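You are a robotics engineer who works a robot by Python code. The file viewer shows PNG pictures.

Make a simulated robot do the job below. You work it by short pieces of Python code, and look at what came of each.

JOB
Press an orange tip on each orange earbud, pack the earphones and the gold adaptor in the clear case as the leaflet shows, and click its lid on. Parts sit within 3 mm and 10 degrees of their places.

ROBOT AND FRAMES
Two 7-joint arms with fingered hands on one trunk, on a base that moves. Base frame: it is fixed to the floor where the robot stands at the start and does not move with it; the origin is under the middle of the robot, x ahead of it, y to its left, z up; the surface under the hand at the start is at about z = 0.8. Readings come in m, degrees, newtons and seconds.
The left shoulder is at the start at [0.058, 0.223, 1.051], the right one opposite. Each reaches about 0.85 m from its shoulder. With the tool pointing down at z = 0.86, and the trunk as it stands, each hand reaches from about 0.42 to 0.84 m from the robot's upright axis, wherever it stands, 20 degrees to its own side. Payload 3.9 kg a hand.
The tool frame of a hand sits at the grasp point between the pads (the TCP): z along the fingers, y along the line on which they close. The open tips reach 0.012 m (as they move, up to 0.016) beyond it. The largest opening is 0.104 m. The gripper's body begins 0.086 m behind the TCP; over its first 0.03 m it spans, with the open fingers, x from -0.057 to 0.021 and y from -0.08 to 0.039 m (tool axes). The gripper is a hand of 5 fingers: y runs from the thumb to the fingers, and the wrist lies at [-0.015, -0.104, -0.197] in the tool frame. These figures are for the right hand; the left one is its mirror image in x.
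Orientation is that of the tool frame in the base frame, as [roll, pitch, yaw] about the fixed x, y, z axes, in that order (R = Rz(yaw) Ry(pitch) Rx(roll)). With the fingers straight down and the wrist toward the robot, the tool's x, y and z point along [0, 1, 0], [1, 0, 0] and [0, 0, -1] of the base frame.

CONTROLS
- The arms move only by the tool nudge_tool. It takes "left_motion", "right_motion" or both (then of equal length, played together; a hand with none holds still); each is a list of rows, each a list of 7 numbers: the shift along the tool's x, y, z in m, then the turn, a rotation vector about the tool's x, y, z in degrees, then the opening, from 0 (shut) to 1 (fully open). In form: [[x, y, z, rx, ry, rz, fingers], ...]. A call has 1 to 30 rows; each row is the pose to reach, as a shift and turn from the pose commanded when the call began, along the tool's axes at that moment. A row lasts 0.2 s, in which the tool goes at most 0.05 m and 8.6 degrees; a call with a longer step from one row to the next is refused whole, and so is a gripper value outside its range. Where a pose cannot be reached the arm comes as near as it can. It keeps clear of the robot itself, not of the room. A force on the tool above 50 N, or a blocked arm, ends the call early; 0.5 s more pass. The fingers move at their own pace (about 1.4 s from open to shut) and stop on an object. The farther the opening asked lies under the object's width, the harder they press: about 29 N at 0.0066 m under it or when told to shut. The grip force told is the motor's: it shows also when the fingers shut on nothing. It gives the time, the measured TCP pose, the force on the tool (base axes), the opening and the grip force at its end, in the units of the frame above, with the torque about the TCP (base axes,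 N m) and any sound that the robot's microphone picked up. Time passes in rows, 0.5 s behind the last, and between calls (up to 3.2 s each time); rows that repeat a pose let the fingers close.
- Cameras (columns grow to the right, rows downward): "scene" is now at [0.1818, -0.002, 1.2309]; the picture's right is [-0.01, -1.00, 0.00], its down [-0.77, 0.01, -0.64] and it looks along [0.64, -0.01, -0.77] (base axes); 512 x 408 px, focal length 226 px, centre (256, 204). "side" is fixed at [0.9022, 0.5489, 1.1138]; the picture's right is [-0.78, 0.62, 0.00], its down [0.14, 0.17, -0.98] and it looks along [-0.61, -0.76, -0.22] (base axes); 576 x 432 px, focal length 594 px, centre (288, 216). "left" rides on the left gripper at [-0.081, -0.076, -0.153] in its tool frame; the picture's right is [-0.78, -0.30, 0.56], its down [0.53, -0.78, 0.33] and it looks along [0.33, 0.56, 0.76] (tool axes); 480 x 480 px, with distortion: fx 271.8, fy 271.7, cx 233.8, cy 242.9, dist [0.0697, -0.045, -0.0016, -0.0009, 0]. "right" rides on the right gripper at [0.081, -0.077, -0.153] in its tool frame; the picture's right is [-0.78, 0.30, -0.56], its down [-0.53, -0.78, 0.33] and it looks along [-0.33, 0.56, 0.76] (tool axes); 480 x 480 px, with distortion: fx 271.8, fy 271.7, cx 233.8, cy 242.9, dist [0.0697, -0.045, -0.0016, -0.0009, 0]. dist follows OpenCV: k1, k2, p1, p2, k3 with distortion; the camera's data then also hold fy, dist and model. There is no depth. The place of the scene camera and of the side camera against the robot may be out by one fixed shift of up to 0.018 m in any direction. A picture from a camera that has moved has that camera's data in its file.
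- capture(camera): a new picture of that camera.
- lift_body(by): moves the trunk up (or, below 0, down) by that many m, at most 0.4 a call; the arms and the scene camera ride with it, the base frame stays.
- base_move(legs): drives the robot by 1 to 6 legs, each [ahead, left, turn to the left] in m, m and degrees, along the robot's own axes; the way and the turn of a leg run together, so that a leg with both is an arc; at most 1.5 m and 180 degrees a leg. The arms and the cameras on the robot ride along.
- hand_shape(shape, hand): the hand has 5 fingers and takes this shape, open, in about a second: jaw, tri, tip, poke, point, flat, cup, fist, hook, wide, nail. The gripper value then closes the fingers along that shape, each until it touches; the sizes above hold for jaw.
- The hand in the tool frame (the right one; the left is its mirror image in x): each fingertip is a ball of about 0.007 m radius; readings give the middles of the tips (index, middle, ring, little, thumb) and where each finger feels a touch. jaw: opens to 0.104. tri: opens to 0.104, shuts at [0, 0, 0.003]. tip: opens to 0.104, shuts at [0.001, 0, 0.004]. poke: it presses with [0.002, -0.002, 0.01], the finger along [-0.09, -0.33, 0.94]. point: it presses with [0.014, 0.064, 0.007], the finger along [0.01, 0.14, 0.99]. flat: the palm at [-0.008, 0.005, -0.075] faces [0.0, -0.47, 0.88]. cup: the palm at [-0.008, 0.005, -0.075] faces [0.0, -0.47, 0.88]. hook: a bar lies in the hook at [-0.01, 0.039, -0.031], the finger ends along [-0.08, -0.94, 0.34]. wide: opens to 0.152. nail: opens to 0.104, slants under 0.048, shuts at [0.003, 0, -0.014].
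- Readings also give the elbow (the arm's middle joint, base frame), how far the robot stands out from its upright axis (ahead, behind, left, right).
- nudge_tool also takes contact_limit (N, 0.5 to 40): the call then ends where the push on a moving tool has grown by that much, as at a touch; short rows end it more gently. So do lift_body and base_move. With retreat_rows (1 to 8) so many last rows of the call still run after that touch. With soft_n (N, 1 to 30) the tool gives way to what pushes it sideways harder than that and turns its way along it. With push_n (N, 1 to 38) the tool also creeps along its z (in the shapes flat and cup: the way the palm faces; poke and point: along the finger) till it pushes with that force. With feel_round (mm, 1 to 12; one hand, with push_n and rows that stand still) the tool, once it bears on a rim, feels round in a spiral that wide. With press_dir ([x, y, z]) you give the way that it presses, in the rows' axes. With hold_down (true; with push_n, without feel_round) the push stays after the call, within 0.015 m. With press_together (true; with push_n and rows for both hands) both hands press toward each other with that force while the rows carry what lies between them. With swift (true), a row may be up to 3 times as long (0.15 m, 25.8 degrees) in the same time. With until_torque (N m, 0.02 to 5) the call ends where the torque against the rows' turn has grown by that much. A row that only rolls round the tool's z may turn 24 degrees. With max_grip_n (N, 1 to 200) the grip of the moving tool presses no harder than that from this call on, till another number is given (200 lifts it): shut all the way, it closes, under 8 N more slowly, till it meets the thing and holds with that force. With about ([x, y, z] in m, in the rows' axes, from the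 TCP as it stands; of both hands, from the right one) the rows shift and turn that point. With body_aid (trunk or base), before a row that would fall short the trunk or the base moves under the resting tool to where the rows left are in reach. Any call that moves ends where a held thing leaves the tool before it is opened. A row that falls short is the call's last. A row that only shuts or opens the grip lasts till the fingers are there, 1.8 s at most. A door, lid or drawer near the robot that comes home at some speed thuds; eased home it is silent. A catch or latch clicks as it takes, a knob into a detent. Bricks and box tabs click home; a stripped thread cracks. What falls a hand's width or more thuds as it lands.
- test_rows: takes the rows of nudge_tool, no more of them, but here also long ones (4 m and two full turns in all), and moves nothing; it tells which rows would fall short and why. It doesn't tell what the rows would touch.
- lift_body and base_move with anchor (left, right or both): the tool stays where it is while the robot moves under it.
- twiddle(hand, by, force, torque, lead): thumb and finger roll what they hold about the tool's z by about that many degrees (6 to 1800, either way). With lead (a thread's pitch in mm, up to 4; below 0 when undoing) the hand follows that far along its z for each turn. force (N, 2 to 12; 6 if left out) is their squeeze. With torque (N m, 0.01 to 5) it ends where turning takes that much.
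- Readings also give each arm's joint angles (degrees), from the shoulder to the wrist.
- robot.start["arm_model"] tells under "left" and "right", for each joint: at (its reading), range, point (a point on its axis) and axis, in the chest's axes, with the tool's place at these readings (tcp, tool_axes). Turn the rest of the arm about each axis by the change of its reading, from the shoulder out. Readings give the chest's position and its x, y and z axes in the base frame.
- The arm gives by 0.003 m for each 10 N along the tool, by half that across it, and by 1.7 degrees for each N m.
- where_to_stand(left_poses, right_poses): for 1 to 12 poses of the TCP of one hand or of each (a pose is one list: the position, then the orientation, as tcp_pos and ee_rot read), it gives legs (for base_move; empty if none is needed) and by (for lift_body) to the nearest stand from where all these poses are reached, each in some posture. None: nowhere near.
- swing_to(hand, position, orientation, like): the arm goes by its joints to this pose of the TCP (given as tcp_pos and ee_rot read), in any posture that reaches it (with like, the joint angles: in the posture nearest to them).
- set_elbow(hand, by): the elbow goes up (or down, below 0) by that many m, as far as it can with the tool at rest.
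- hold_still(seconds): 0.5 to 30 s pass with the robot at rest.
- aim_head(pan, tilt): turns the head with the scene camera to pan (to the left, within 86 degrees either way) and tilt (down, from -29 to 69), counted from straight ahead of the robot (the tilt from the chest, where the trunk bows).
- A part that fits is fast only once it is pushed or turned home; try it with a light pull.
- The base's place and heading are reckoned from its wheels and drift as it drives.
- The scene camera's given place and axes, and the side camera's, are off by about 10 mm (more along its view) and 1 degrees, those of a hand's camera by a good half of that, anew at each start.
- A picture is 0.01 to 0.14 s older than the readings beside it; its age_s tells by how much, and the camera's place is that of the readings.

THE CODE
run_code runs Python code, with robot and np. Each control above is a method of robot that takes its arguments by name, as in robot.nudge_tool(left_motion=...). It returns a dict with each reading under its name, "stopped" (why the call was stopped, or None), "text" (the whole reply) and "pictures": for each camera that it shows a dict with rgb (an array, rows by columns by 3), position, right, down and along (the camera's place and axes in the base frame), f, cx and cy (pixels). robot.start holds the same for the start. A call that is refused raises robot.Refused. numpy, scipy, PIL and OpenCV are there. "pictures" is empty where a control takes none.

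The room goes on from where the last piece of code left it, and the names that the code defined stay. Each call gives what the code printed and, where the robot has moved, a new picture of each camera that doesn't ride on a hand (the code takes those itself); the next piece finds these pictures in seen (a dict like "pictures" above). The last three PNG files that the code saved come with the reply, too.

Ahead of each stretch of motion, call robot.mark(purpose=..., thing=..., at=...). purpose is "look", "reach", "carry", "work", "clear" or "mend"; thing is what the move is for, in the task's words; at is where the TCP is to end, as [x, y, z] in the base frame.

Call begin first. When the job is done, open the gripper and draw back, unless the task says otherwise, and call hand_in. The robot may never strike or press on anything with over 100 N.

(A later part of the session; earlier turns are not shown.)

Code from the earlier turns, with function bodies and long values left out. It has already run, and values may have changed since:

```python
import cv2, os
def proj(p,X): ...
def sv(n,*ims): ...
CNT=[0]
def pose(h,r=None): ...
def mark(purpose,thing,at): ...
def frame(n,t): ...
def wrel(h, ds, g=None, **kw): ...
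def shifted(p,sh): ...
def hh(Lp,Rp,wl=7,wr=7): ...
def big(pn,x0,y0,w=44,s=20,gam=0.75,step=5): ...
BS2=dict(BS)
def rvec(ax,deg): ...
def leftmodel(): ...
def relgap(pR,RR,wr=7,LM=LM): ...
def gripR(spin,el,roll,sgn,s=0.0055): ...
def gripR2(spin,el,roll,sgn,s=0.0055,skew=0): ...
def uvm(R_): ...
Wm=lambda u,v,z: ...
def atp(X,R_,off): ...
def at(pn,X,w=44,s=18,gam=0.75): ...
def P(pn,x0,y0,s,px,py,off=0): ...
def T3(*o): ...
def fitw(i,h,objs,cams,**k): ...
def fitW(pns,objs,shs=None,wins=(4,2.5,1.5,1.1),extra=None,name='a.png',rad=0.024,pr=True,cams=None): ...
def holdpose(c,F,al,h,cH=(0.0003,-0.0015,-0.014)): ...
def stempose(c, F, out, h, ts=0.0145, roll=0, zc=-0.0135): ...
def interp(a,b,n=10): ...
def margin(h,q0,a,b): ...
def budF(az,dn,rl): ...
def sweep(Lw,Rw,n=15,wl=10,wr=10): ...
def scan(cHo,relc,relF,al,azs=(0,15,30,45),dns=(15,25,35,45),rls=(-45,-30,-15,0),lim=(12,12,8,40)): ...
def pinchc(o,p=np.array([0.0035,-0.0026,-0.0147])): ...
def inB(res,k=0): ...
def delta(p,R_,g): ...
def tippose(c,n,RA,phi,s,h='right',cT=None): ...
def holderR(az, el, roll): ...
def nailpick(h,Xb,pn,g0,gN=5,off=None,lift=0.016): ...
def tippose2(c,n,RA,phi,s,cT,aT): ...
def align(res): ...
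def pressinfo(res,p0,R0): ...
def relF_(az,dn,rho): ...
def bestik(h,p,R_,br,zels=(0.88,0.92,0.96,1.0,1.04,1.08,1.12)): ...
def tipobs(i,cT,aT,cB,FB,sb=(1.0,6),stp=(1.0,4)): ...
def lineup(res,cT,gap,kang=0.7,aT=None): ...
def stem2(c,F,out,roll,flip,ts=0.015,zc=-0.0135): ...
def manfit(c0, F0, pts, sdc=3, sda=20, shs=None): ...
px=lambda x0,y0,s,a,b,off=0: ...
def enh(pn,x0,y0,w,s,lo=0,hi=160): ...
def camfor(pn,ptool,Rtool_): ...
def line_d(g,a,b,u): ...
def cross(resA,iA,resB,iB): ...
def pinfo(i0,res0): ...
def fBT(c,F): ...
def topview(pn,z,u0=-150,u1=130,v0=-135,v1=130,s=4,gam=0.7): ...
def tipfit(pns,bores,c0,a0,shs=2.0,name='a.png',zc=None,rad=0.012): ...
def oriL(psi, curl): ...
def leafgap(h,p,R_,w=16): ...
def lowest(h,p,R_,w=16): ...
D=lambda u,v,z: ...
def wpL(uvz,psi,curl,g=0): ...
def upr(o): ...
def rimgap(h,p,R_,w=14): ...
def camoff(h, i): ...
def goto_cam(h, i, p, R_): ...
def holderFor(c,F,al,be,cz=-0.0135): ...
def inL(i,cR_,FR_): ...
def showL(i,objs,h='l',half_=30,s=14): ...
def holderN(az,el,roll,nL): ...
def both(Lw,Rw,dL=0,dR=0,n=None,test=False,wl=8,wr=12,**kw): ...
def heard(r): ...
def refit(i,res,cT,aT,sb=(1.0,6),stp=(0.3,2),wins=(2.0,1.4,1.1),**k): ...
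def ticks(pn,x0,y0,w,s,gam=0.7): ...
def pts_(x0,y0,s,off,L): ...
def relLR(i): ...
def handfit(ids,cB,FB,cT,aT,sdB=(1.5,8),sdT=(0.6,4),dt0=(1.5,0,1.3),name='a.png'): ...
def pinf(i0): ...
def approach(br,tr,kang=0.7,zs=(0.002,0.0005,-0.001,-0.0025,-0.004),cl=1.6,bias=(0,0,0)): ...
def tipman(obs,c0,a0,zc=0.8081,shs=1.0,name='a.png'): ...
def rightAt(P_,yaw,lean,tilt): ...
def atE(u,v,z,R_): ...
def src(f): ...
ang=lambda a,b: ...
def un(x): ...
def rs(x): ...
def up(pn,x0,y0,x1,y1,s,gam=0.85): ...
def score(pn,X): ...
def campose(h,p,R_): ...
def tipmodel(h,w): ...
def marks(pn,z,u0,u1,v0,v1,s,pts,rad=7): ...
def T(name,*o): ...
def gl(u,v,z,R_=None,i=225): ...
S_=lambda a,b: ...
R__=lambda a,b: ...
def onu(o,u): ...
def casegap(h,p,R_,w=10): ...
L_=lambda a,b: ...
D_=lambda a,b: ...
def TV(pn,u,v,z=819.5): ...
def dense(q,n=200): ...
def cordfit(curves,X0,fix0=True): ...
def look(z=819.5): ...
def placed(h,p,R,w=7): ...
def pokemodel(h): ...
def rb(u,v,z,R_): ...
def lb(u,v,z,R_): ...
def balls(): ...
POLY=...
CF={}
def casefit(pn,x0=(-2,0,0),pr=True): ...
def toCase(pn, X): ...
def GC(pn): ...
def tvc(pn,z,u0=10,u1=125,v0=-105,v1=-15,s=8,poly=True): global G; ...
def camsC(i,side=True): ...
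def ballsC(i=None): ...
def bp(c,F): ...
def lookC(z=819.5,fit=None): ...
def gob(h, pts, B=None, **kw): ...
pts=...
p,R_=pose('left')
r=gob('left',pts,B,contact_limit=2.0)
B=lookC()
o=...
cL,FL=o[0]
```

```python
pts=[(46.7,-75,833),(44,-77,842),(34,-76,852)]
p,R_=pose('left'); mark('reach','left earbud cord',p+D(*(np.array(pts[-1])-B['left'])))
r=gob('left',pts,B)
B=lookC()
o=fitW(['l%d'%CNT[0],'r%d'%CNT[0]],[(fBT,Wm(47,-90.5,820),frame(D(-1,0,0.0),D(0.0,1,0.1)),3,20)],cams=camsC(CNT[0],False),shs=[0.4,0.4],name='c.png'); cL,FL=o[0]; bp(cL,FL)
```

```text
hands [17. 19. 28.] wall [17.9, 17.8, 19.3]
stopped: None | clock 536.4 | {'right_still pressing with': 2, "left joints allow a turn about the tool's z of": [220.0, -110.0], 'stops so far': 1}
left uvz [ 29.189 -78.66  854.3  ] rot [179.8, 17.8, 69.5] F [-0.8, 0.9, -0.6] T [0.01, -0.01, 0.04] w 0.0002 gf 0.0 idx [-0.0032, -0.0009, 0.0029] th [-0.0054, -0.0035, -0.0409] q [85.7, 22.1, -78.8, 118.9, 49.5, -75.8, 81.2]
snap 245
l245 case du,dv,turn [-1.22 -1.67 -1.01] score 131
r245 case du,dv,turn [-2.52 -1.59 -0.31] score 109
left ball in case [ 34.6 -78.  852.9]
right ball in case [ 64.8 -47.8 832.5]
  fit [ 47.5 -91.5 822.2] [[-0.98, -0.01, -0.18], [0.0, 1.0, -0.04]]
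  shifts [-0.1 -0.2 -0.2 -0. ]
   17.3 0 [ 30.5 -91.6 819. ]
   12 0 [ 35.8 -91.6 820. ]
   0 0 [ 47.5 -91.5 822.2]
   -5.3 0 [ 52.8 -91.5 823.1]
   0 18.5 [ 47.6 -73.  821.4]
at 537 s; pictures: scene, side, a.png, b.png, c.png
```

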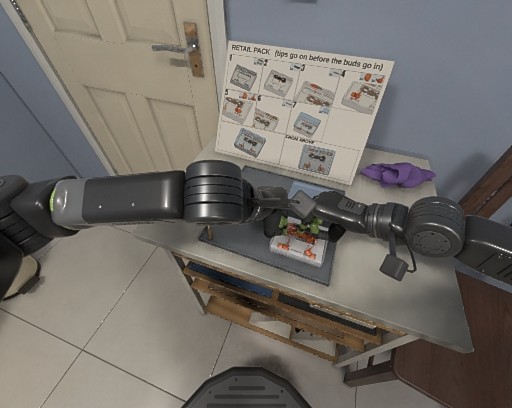

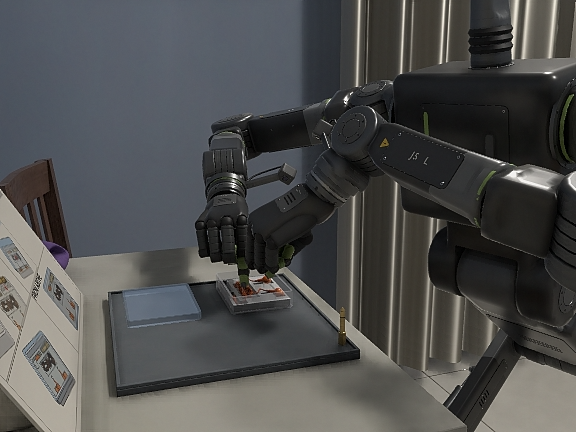

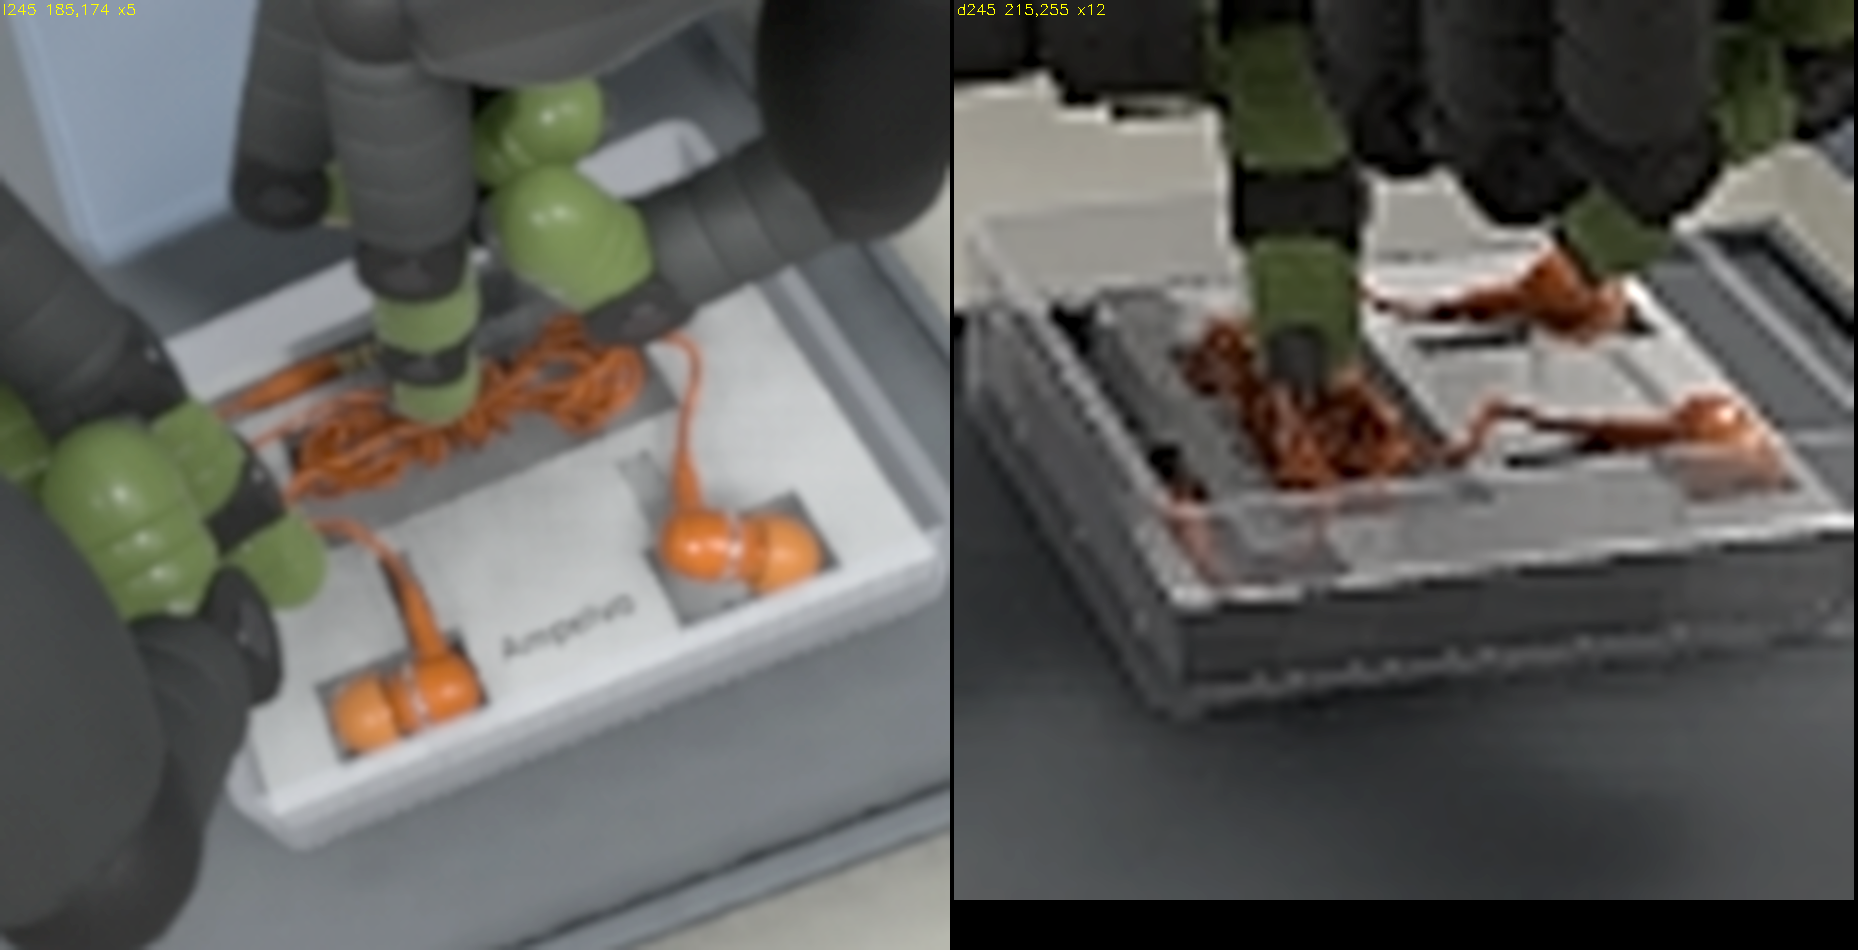

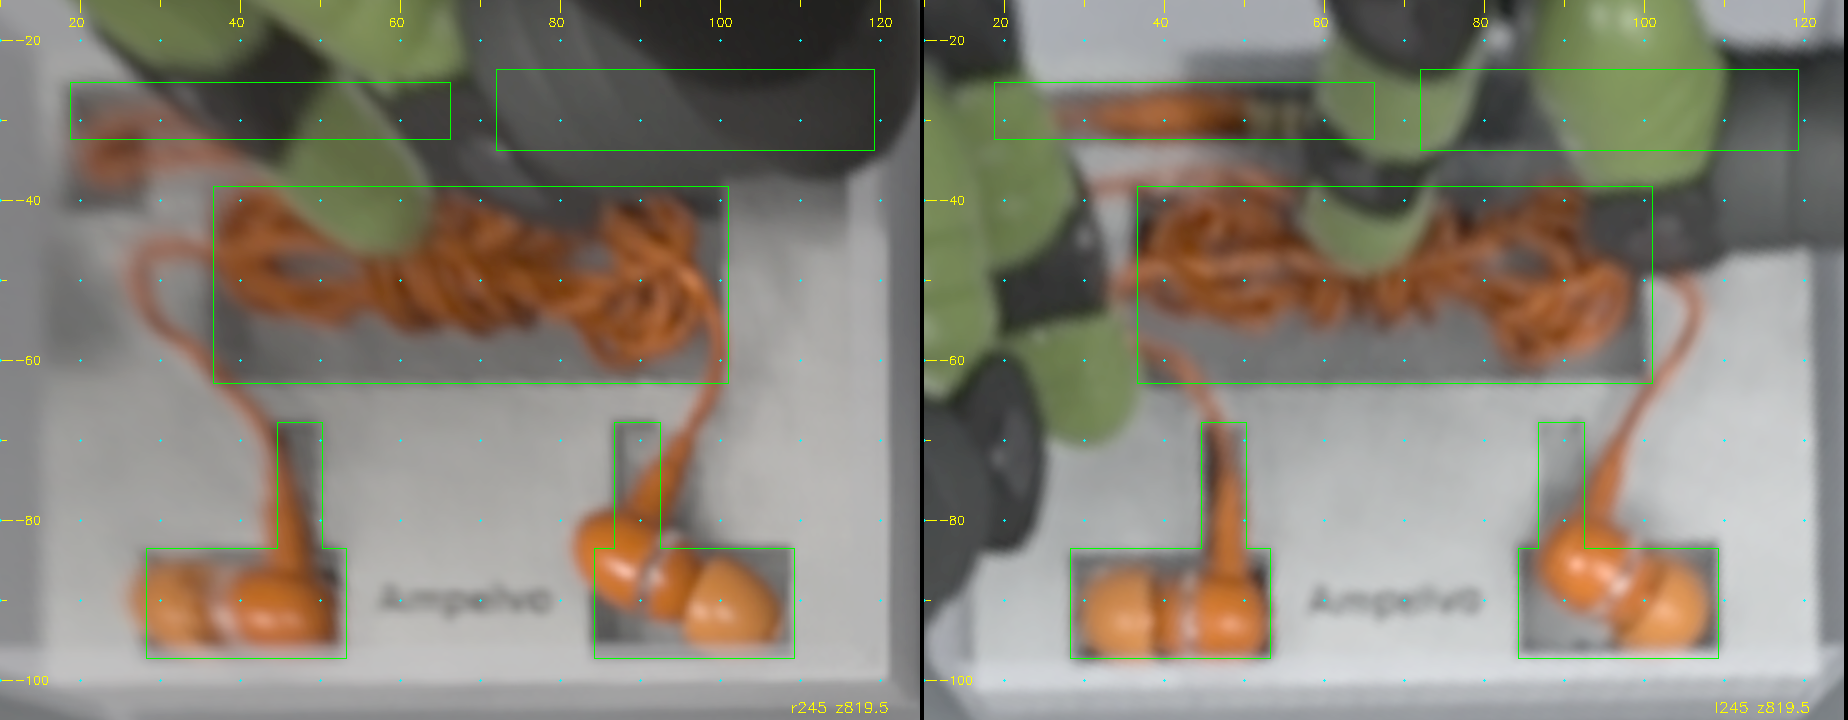

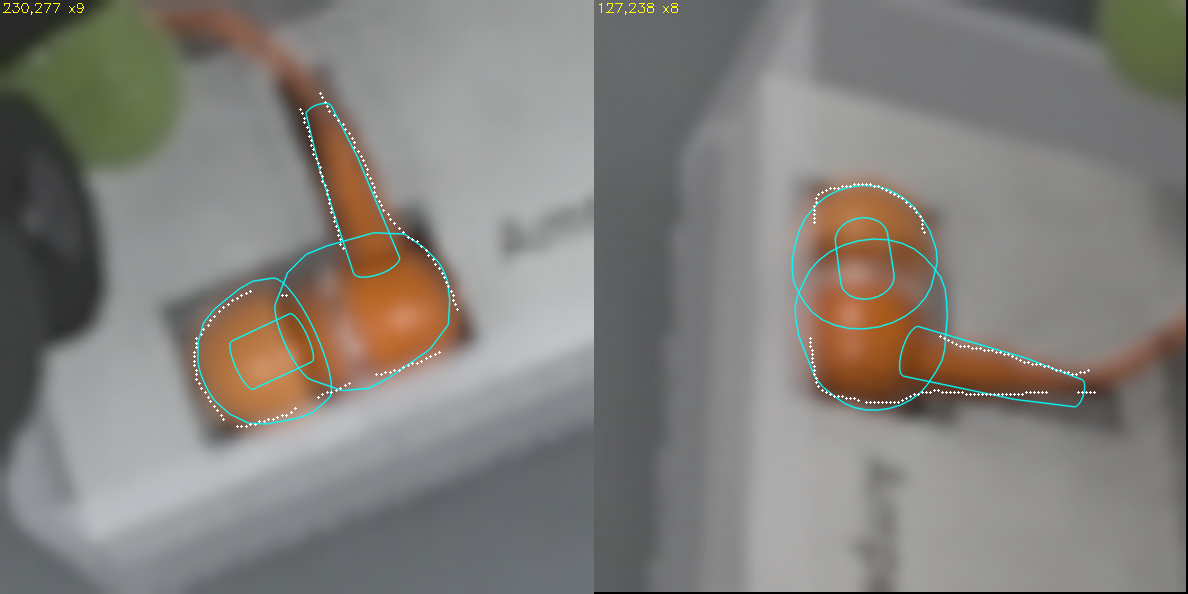

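```python
def sideov(i,objs,sh=(0,0),x0=250,y0=278,w=40,s=22,cf=None):
    pn='d%d'%i; CF[pn]=np.array(cf if cf is not None else [-2.3,-1.2,0.]); g=shifted(GC(pn),sh)
    im=big(pn,x0,y0,w,s,0.8).copy(); f=lambda X:np.round((proj(g,X)-[x0,y0]+0.5)*s).astype(np.int32)
    for Q in POLY: cv2.polylines(im,[f(np.array([Wm(u,v,819.5) for u,v in Q]))],True,(0,255,0),1)
    for (c,F),col in zip(objs,[(0,255,255),(255,255,0),(255,0,255)]):
        for M in fBT(c,F): cv2.polylines(im,[cv2.convexHull(f(M))],True,col,1)
    return im
FL0=frame(D(-1,0,0),D(0,1,0))
sv('a.png',sideov(245,[(Wm(47.5,-91,819),FL0)],(-1.0,-0.3)),sideov(245,[(cL,FL)],(-1.0,-0.3)))
sv('b.png',sideov(225,[],(-1.0,-0.3),cf=[0,0,0]),big('d245',250,278,40,22,0.8))
print(BS2)
```

```text
{'r0': 4.2, 'r1': 5.3, 'R': 6.1, 'rear': 5.3, 'sr': 4.0, 'sh': 8.9, 'rsh': 3.6, 'rn': 2.2, 'ln': 14.2, 'rs': 2.1, 'so': -0.2}
at 537 s; pictures: a.png, b.png
```

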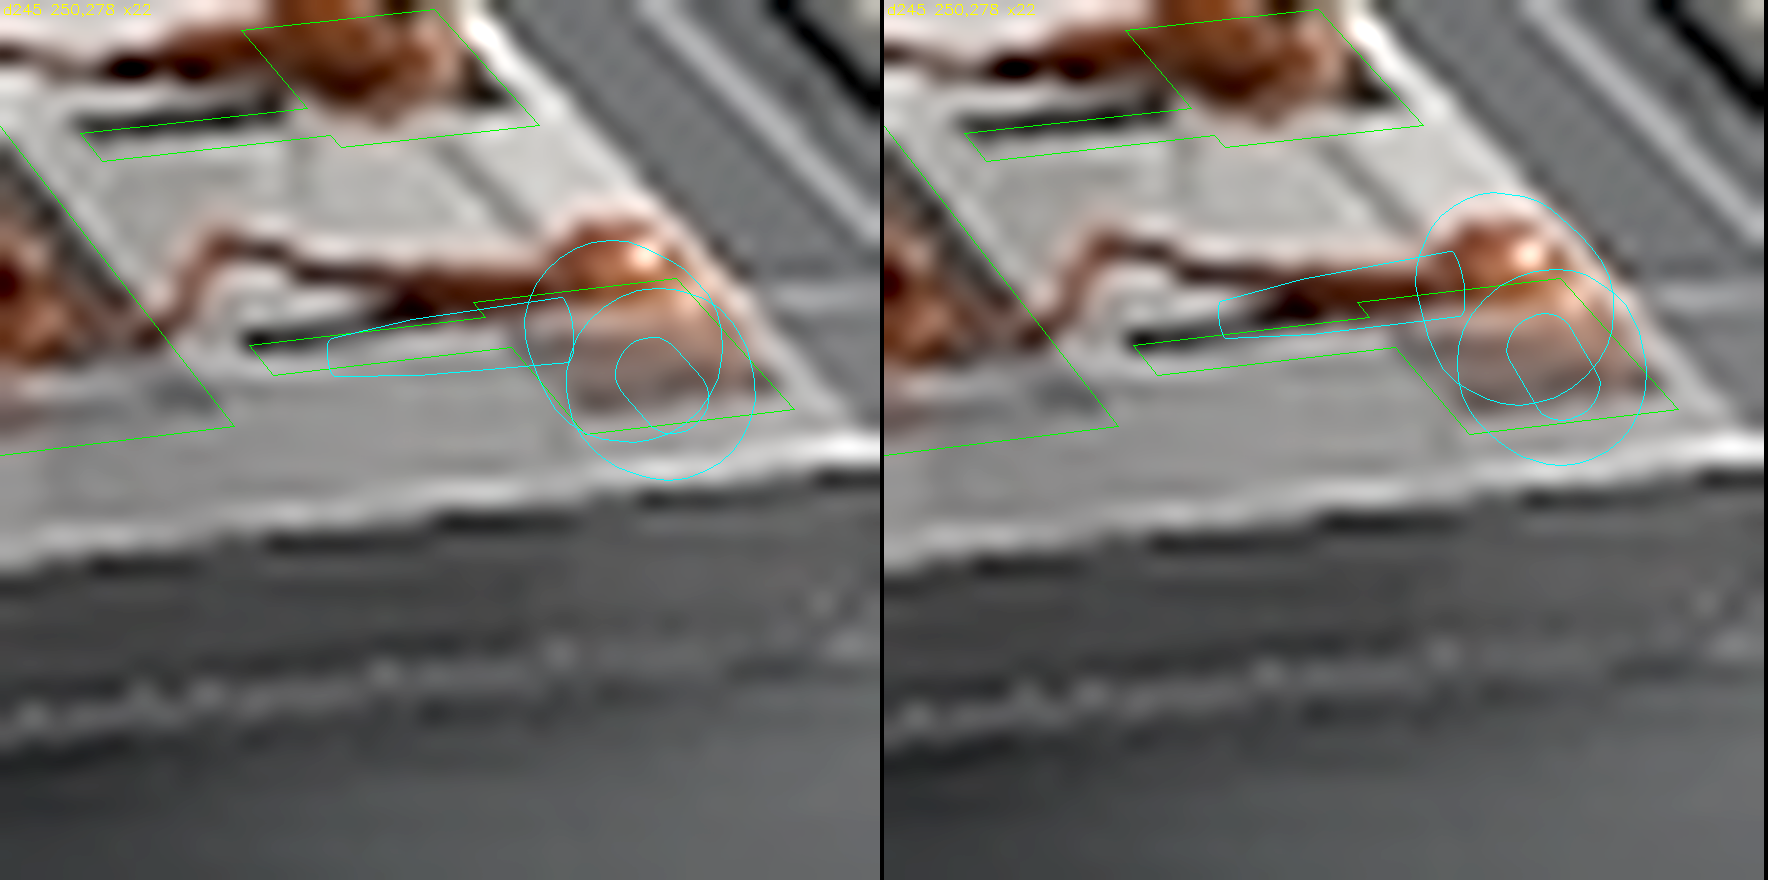

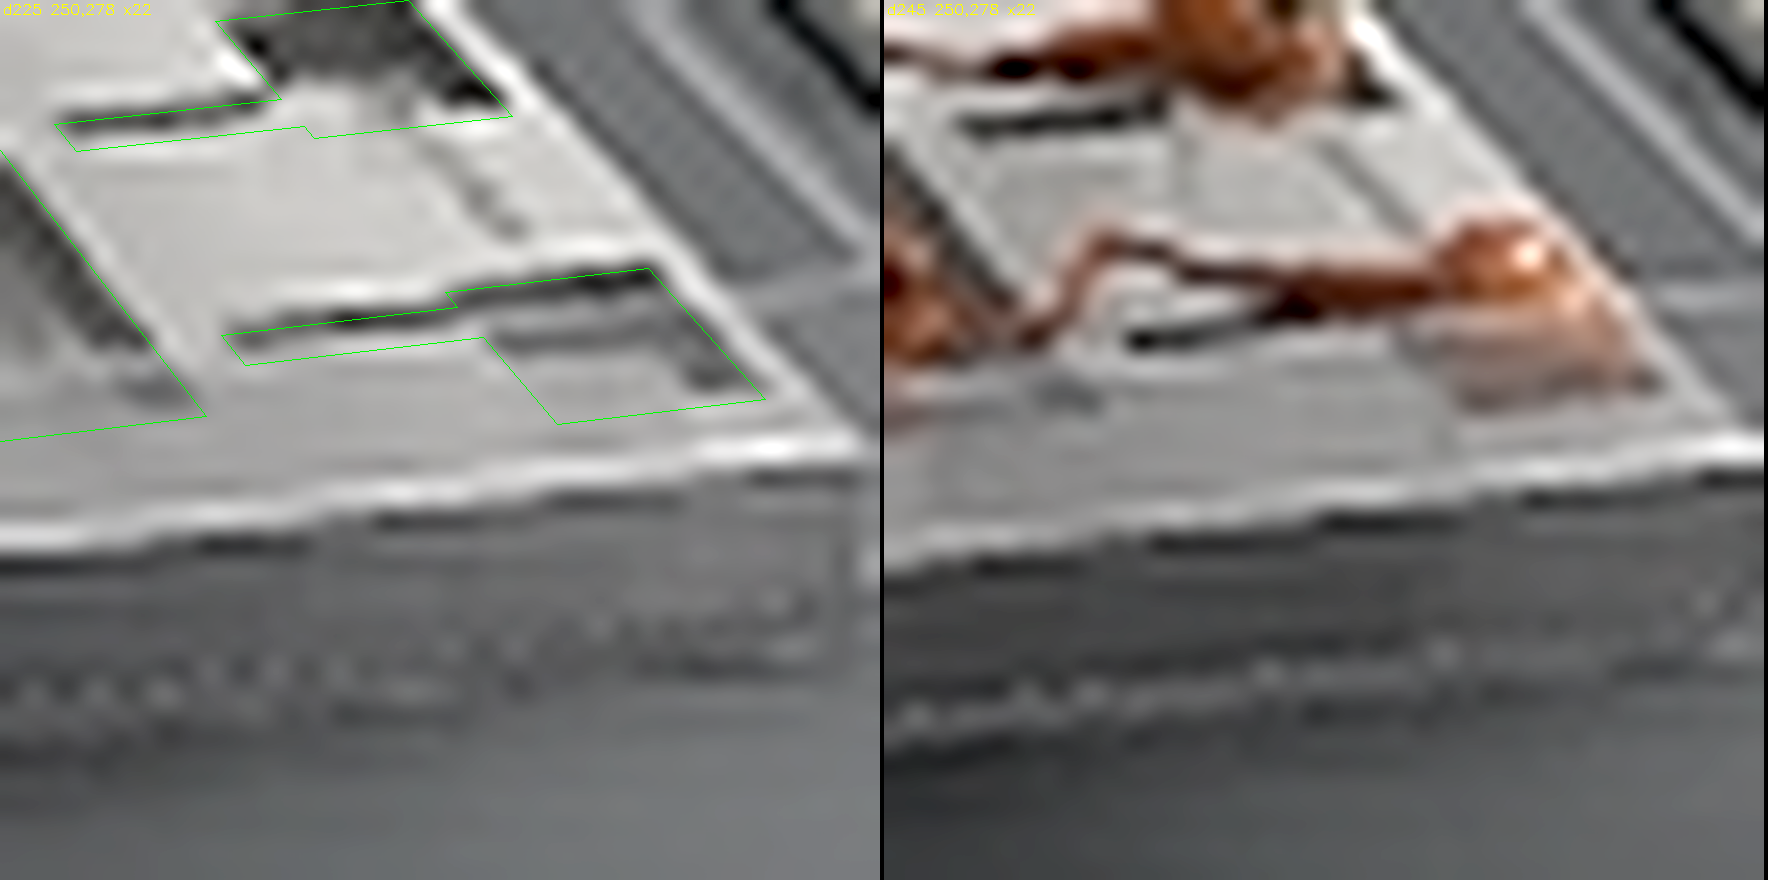

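```python
pts=[(39,-72,848),(43.5,-67,841),(44.5,-66,835),(44.5,-66,831),(44.5,-66,828.5),(44.5,-66,826.5)]
gob('left',pts,B,test=True)
p,R_=pose('left'); mark('work','left earbud cord',p+D(*(np.array(pts[-1])-B['left'])))
r=gob('left',pts,B,contact_limit=1.8)
B=lookC()
sv('c.png',sideov(CNT[0],[(Wm(47.5,-91,819),FL0)],(-0.55,0.15)))
```

```text
hands [21. 14. 12. 12. 12. 12.] wall [20.1, 21.5, 19.5, 15.8, 13.5, 11.7]
hands [21. 14. 12. 12. 12. 12.] wall [20.1, 21.5, 19.5, 15.8, 13.5, 11.7]
stopped: stopped in row 6 (left hand): the force on the tool changed by as much as was asked; the commanded pose now lies on the row's line, as far along as the tool got | clock 539.0 | {'left_touch': [[-0.0011, 0.0043, 0.0075], None, None, None, None], 'right_still pressing with': 2, "left joints allow a turn about the tool's z of": [220.0, -110.0], 'stops so far': 1, 'stopped in row 6 (left hand)': "the force on the tool changed by as much as was asked; the commanded pose now lies on the row's line, as far along as the tool got"}
left uvz [ 39.748 -65.584 830.7  ] rot [179.8, 17.8, 69.5] F [-0.6, -0.4, 2.1] T [-0.03, 0.01, 0.0] w 0.0002 gf 0.0 idx [-0.0023, 0.0003, 0.0033] th [-0.0054, -0.0035, -0.0409] q [83.8, 19.9, -81.4, 115.5, 46.0, -73.3, 81.4]
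snap 246
l246 case du,dv,turn [-1.19 -2.11  0.74] score 109
r246 case du,dv,turn [-2.25 -1.8  -0.11] score 89
left ball in case [ 44.7 -64.1 828.6]
right ball in case [ 64.4 -47.9 832.8]
at 539 s; pictures: scene, side, a.png, b.png, c.png
```

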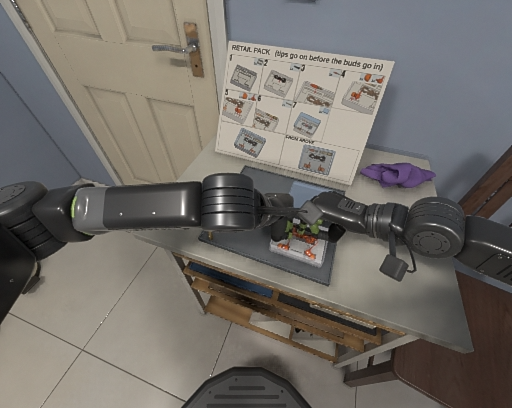

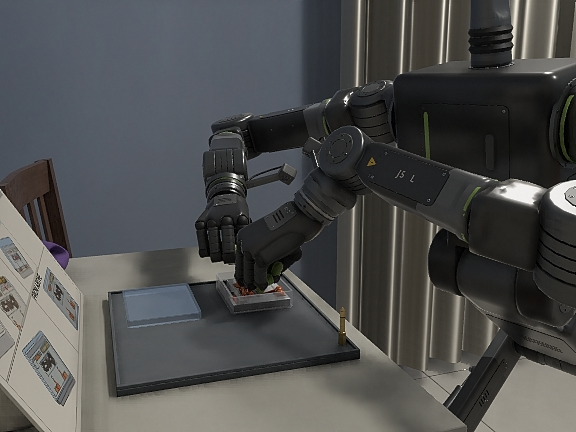

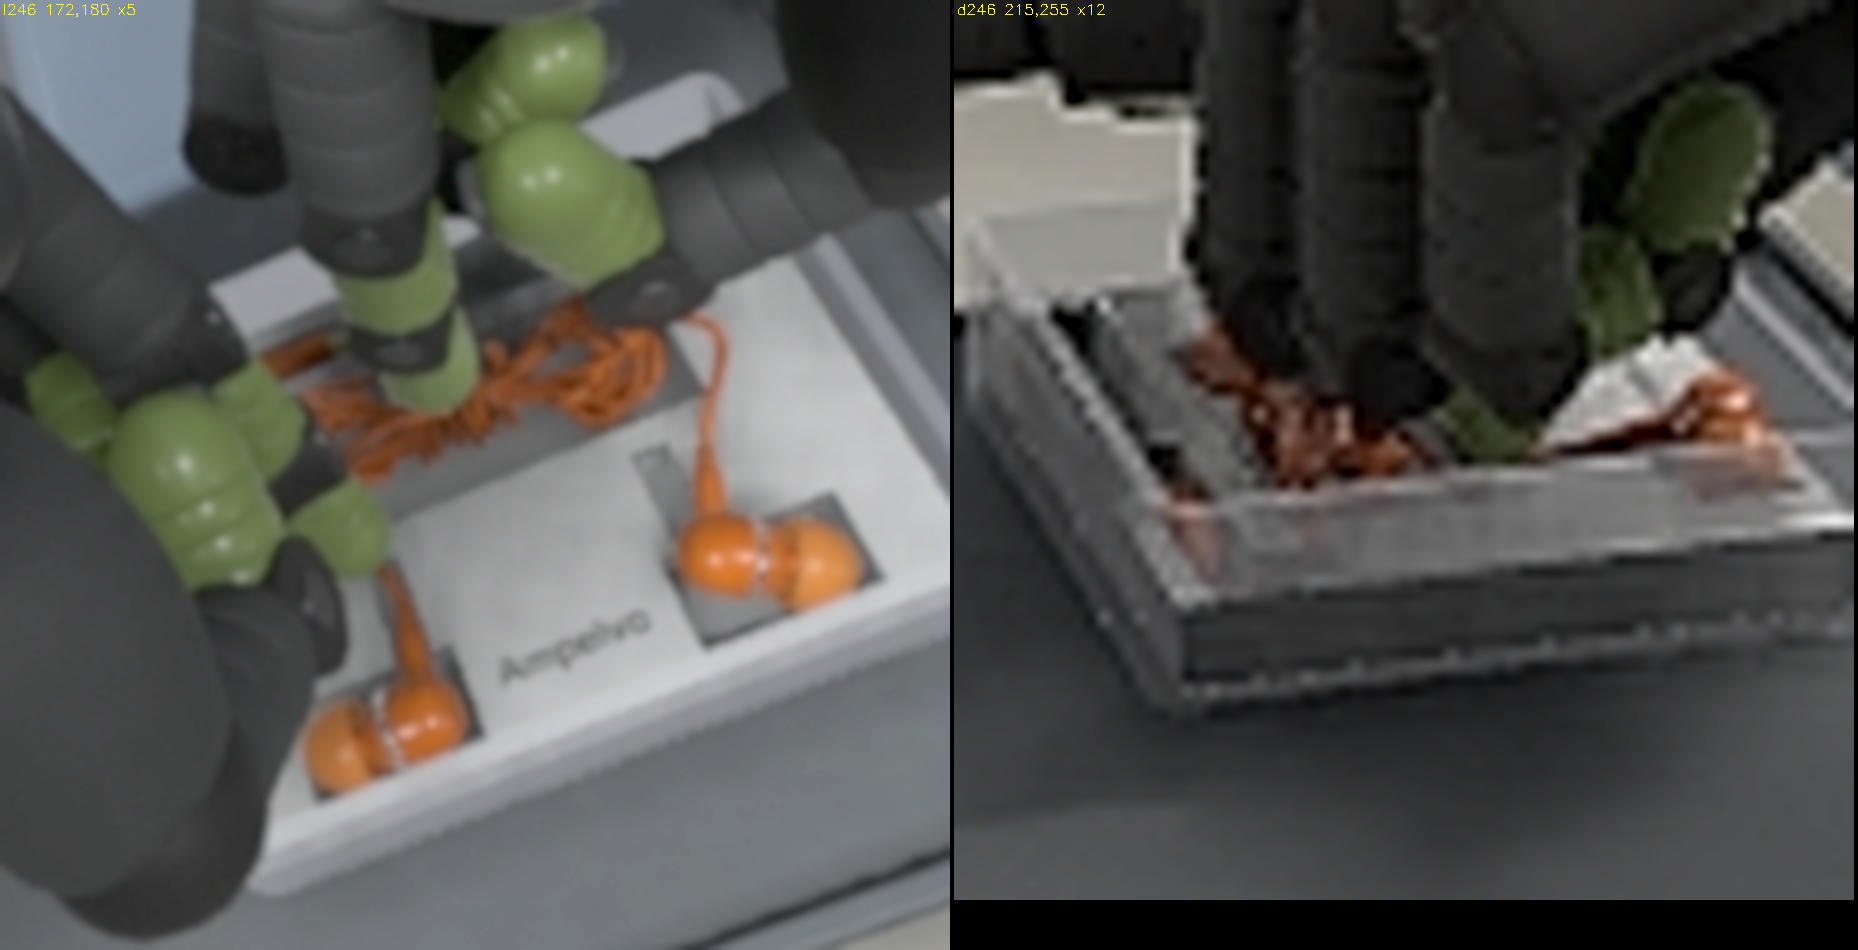

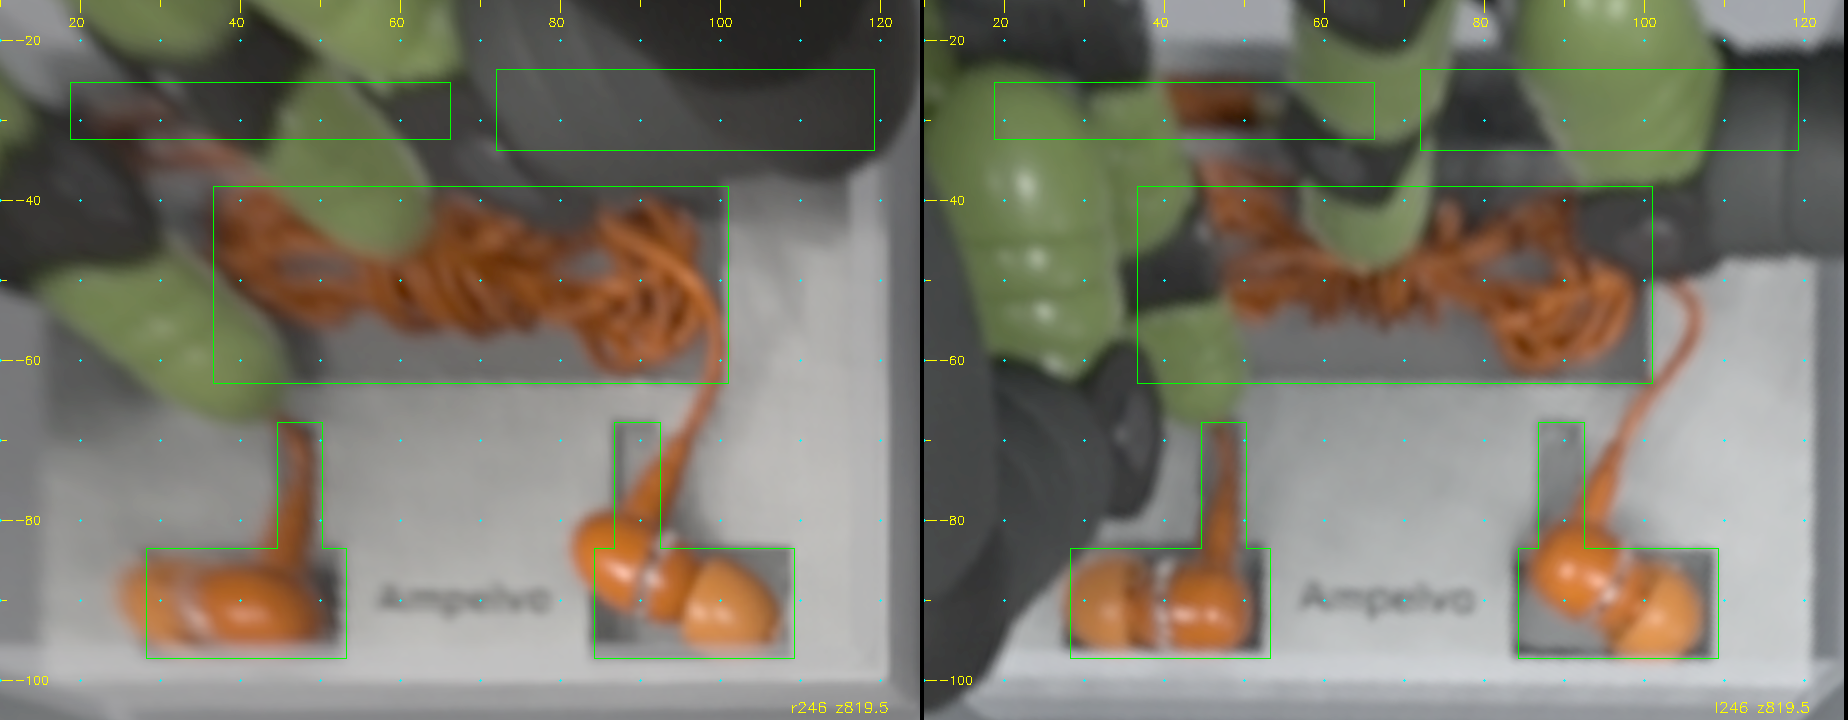

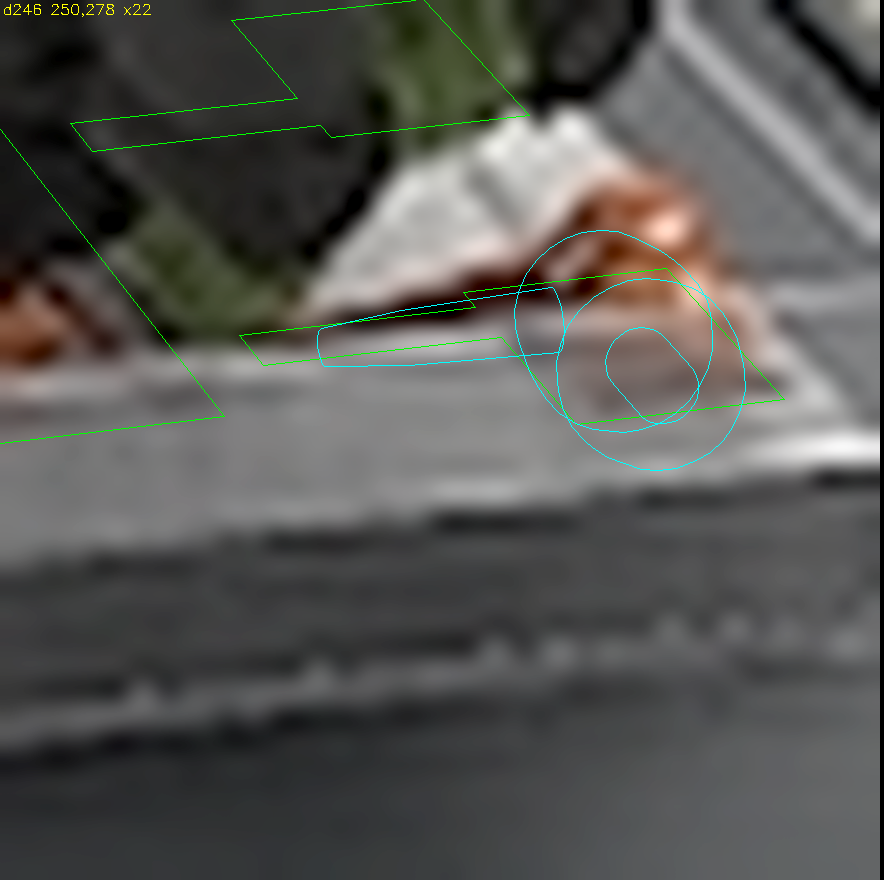

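```python
pts=[(44.8,-65,834),(46,-73,838),(47.2,-82,838),(47.2,-82.5,834),(47.2,-82.5,831),(47.2,-82.5,829),(47.2,-82.5,827)]
p,R_=pose('left'); mark('work','left earbud',p+D(*(np.array(pts[-1])-B['left'])))
r=gob('left',pts[:3],B)
B2={'left':np.array(pts[2],float)}
r=gob('left',pts[3:],B2,contact_limit=1.8)
B=lookC()
sv('c.png',sideov(CNT[0],[(Wm(47.5,-91,819),FL0)],(-0.55,0.15)))
```

```text
hands [12. 17. 20.] wall [19.0, 21.4, 12.5]
stopped: None | clock 540.2 | {'right_still pressing with': 2, "left joints allow a turn about the tool's z of": [230.0, -100.0], 'stops so far': 1}
left uvz [ 41.947 -83.568 839.2  ] rot [179.8, 17.8, 69.5] F [-0.5, -0.3, -0.3] T [0.01, -0.04, 0.01] w 0.0002 gf 0.0 idx [-0.0023, 0.0003, 0.0033] th [-0.0054, -0.0035, -0.0409] q [84.1, 20.2, -80.8, 119.1, 46.1, -76.2, 83.6]
hands [22. 22. 22. 21.] wall [11.5, 11.5, 11.5, 10.8]
stopped: stopped in row 4 (left hand): the force on the tool changed by as much as was asked; the commanded pose now lies on the row's line, as far along as the tool got | clock 541.6 | {'right_still pressing with': 2, "left joints allow a turn about the tool's z of": [230.0, -110.0], 'stops so far': 1, 'stopped in row 4 (left hand)': "the force on the tool changed by as much as was asked; the commanded pose now lies on the row's line, as far along as the tool got"}
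left uvz [ 43.402 -85.156 831.6  ] rot [179.8, 17.8, 69.5] F [-0.5, 0.0, -0.1] T [-0.01, 0.02, 0.01] w 0.0002 gf 0.2 idx [-0.0023, 0.0003, 0.0033] th [-0.0054, -0.0035, -0.0409] q [83.2, 20.3, -81.3, 119.2, 44.9, -75.7, 83.6]
snap 247
l247 case du,dv,turn [ 2.94 -4.26  0.49] score 90
r247 case du,dv,turn [ 3.4  -3.27  0.46] score 85
left ball in case [ 42.4 -80.7 829.7]
right ball in case [ 66.2 -50.6 833.5]
at 542 s; pictures: scene, side, a.png, b.png, c.png
```

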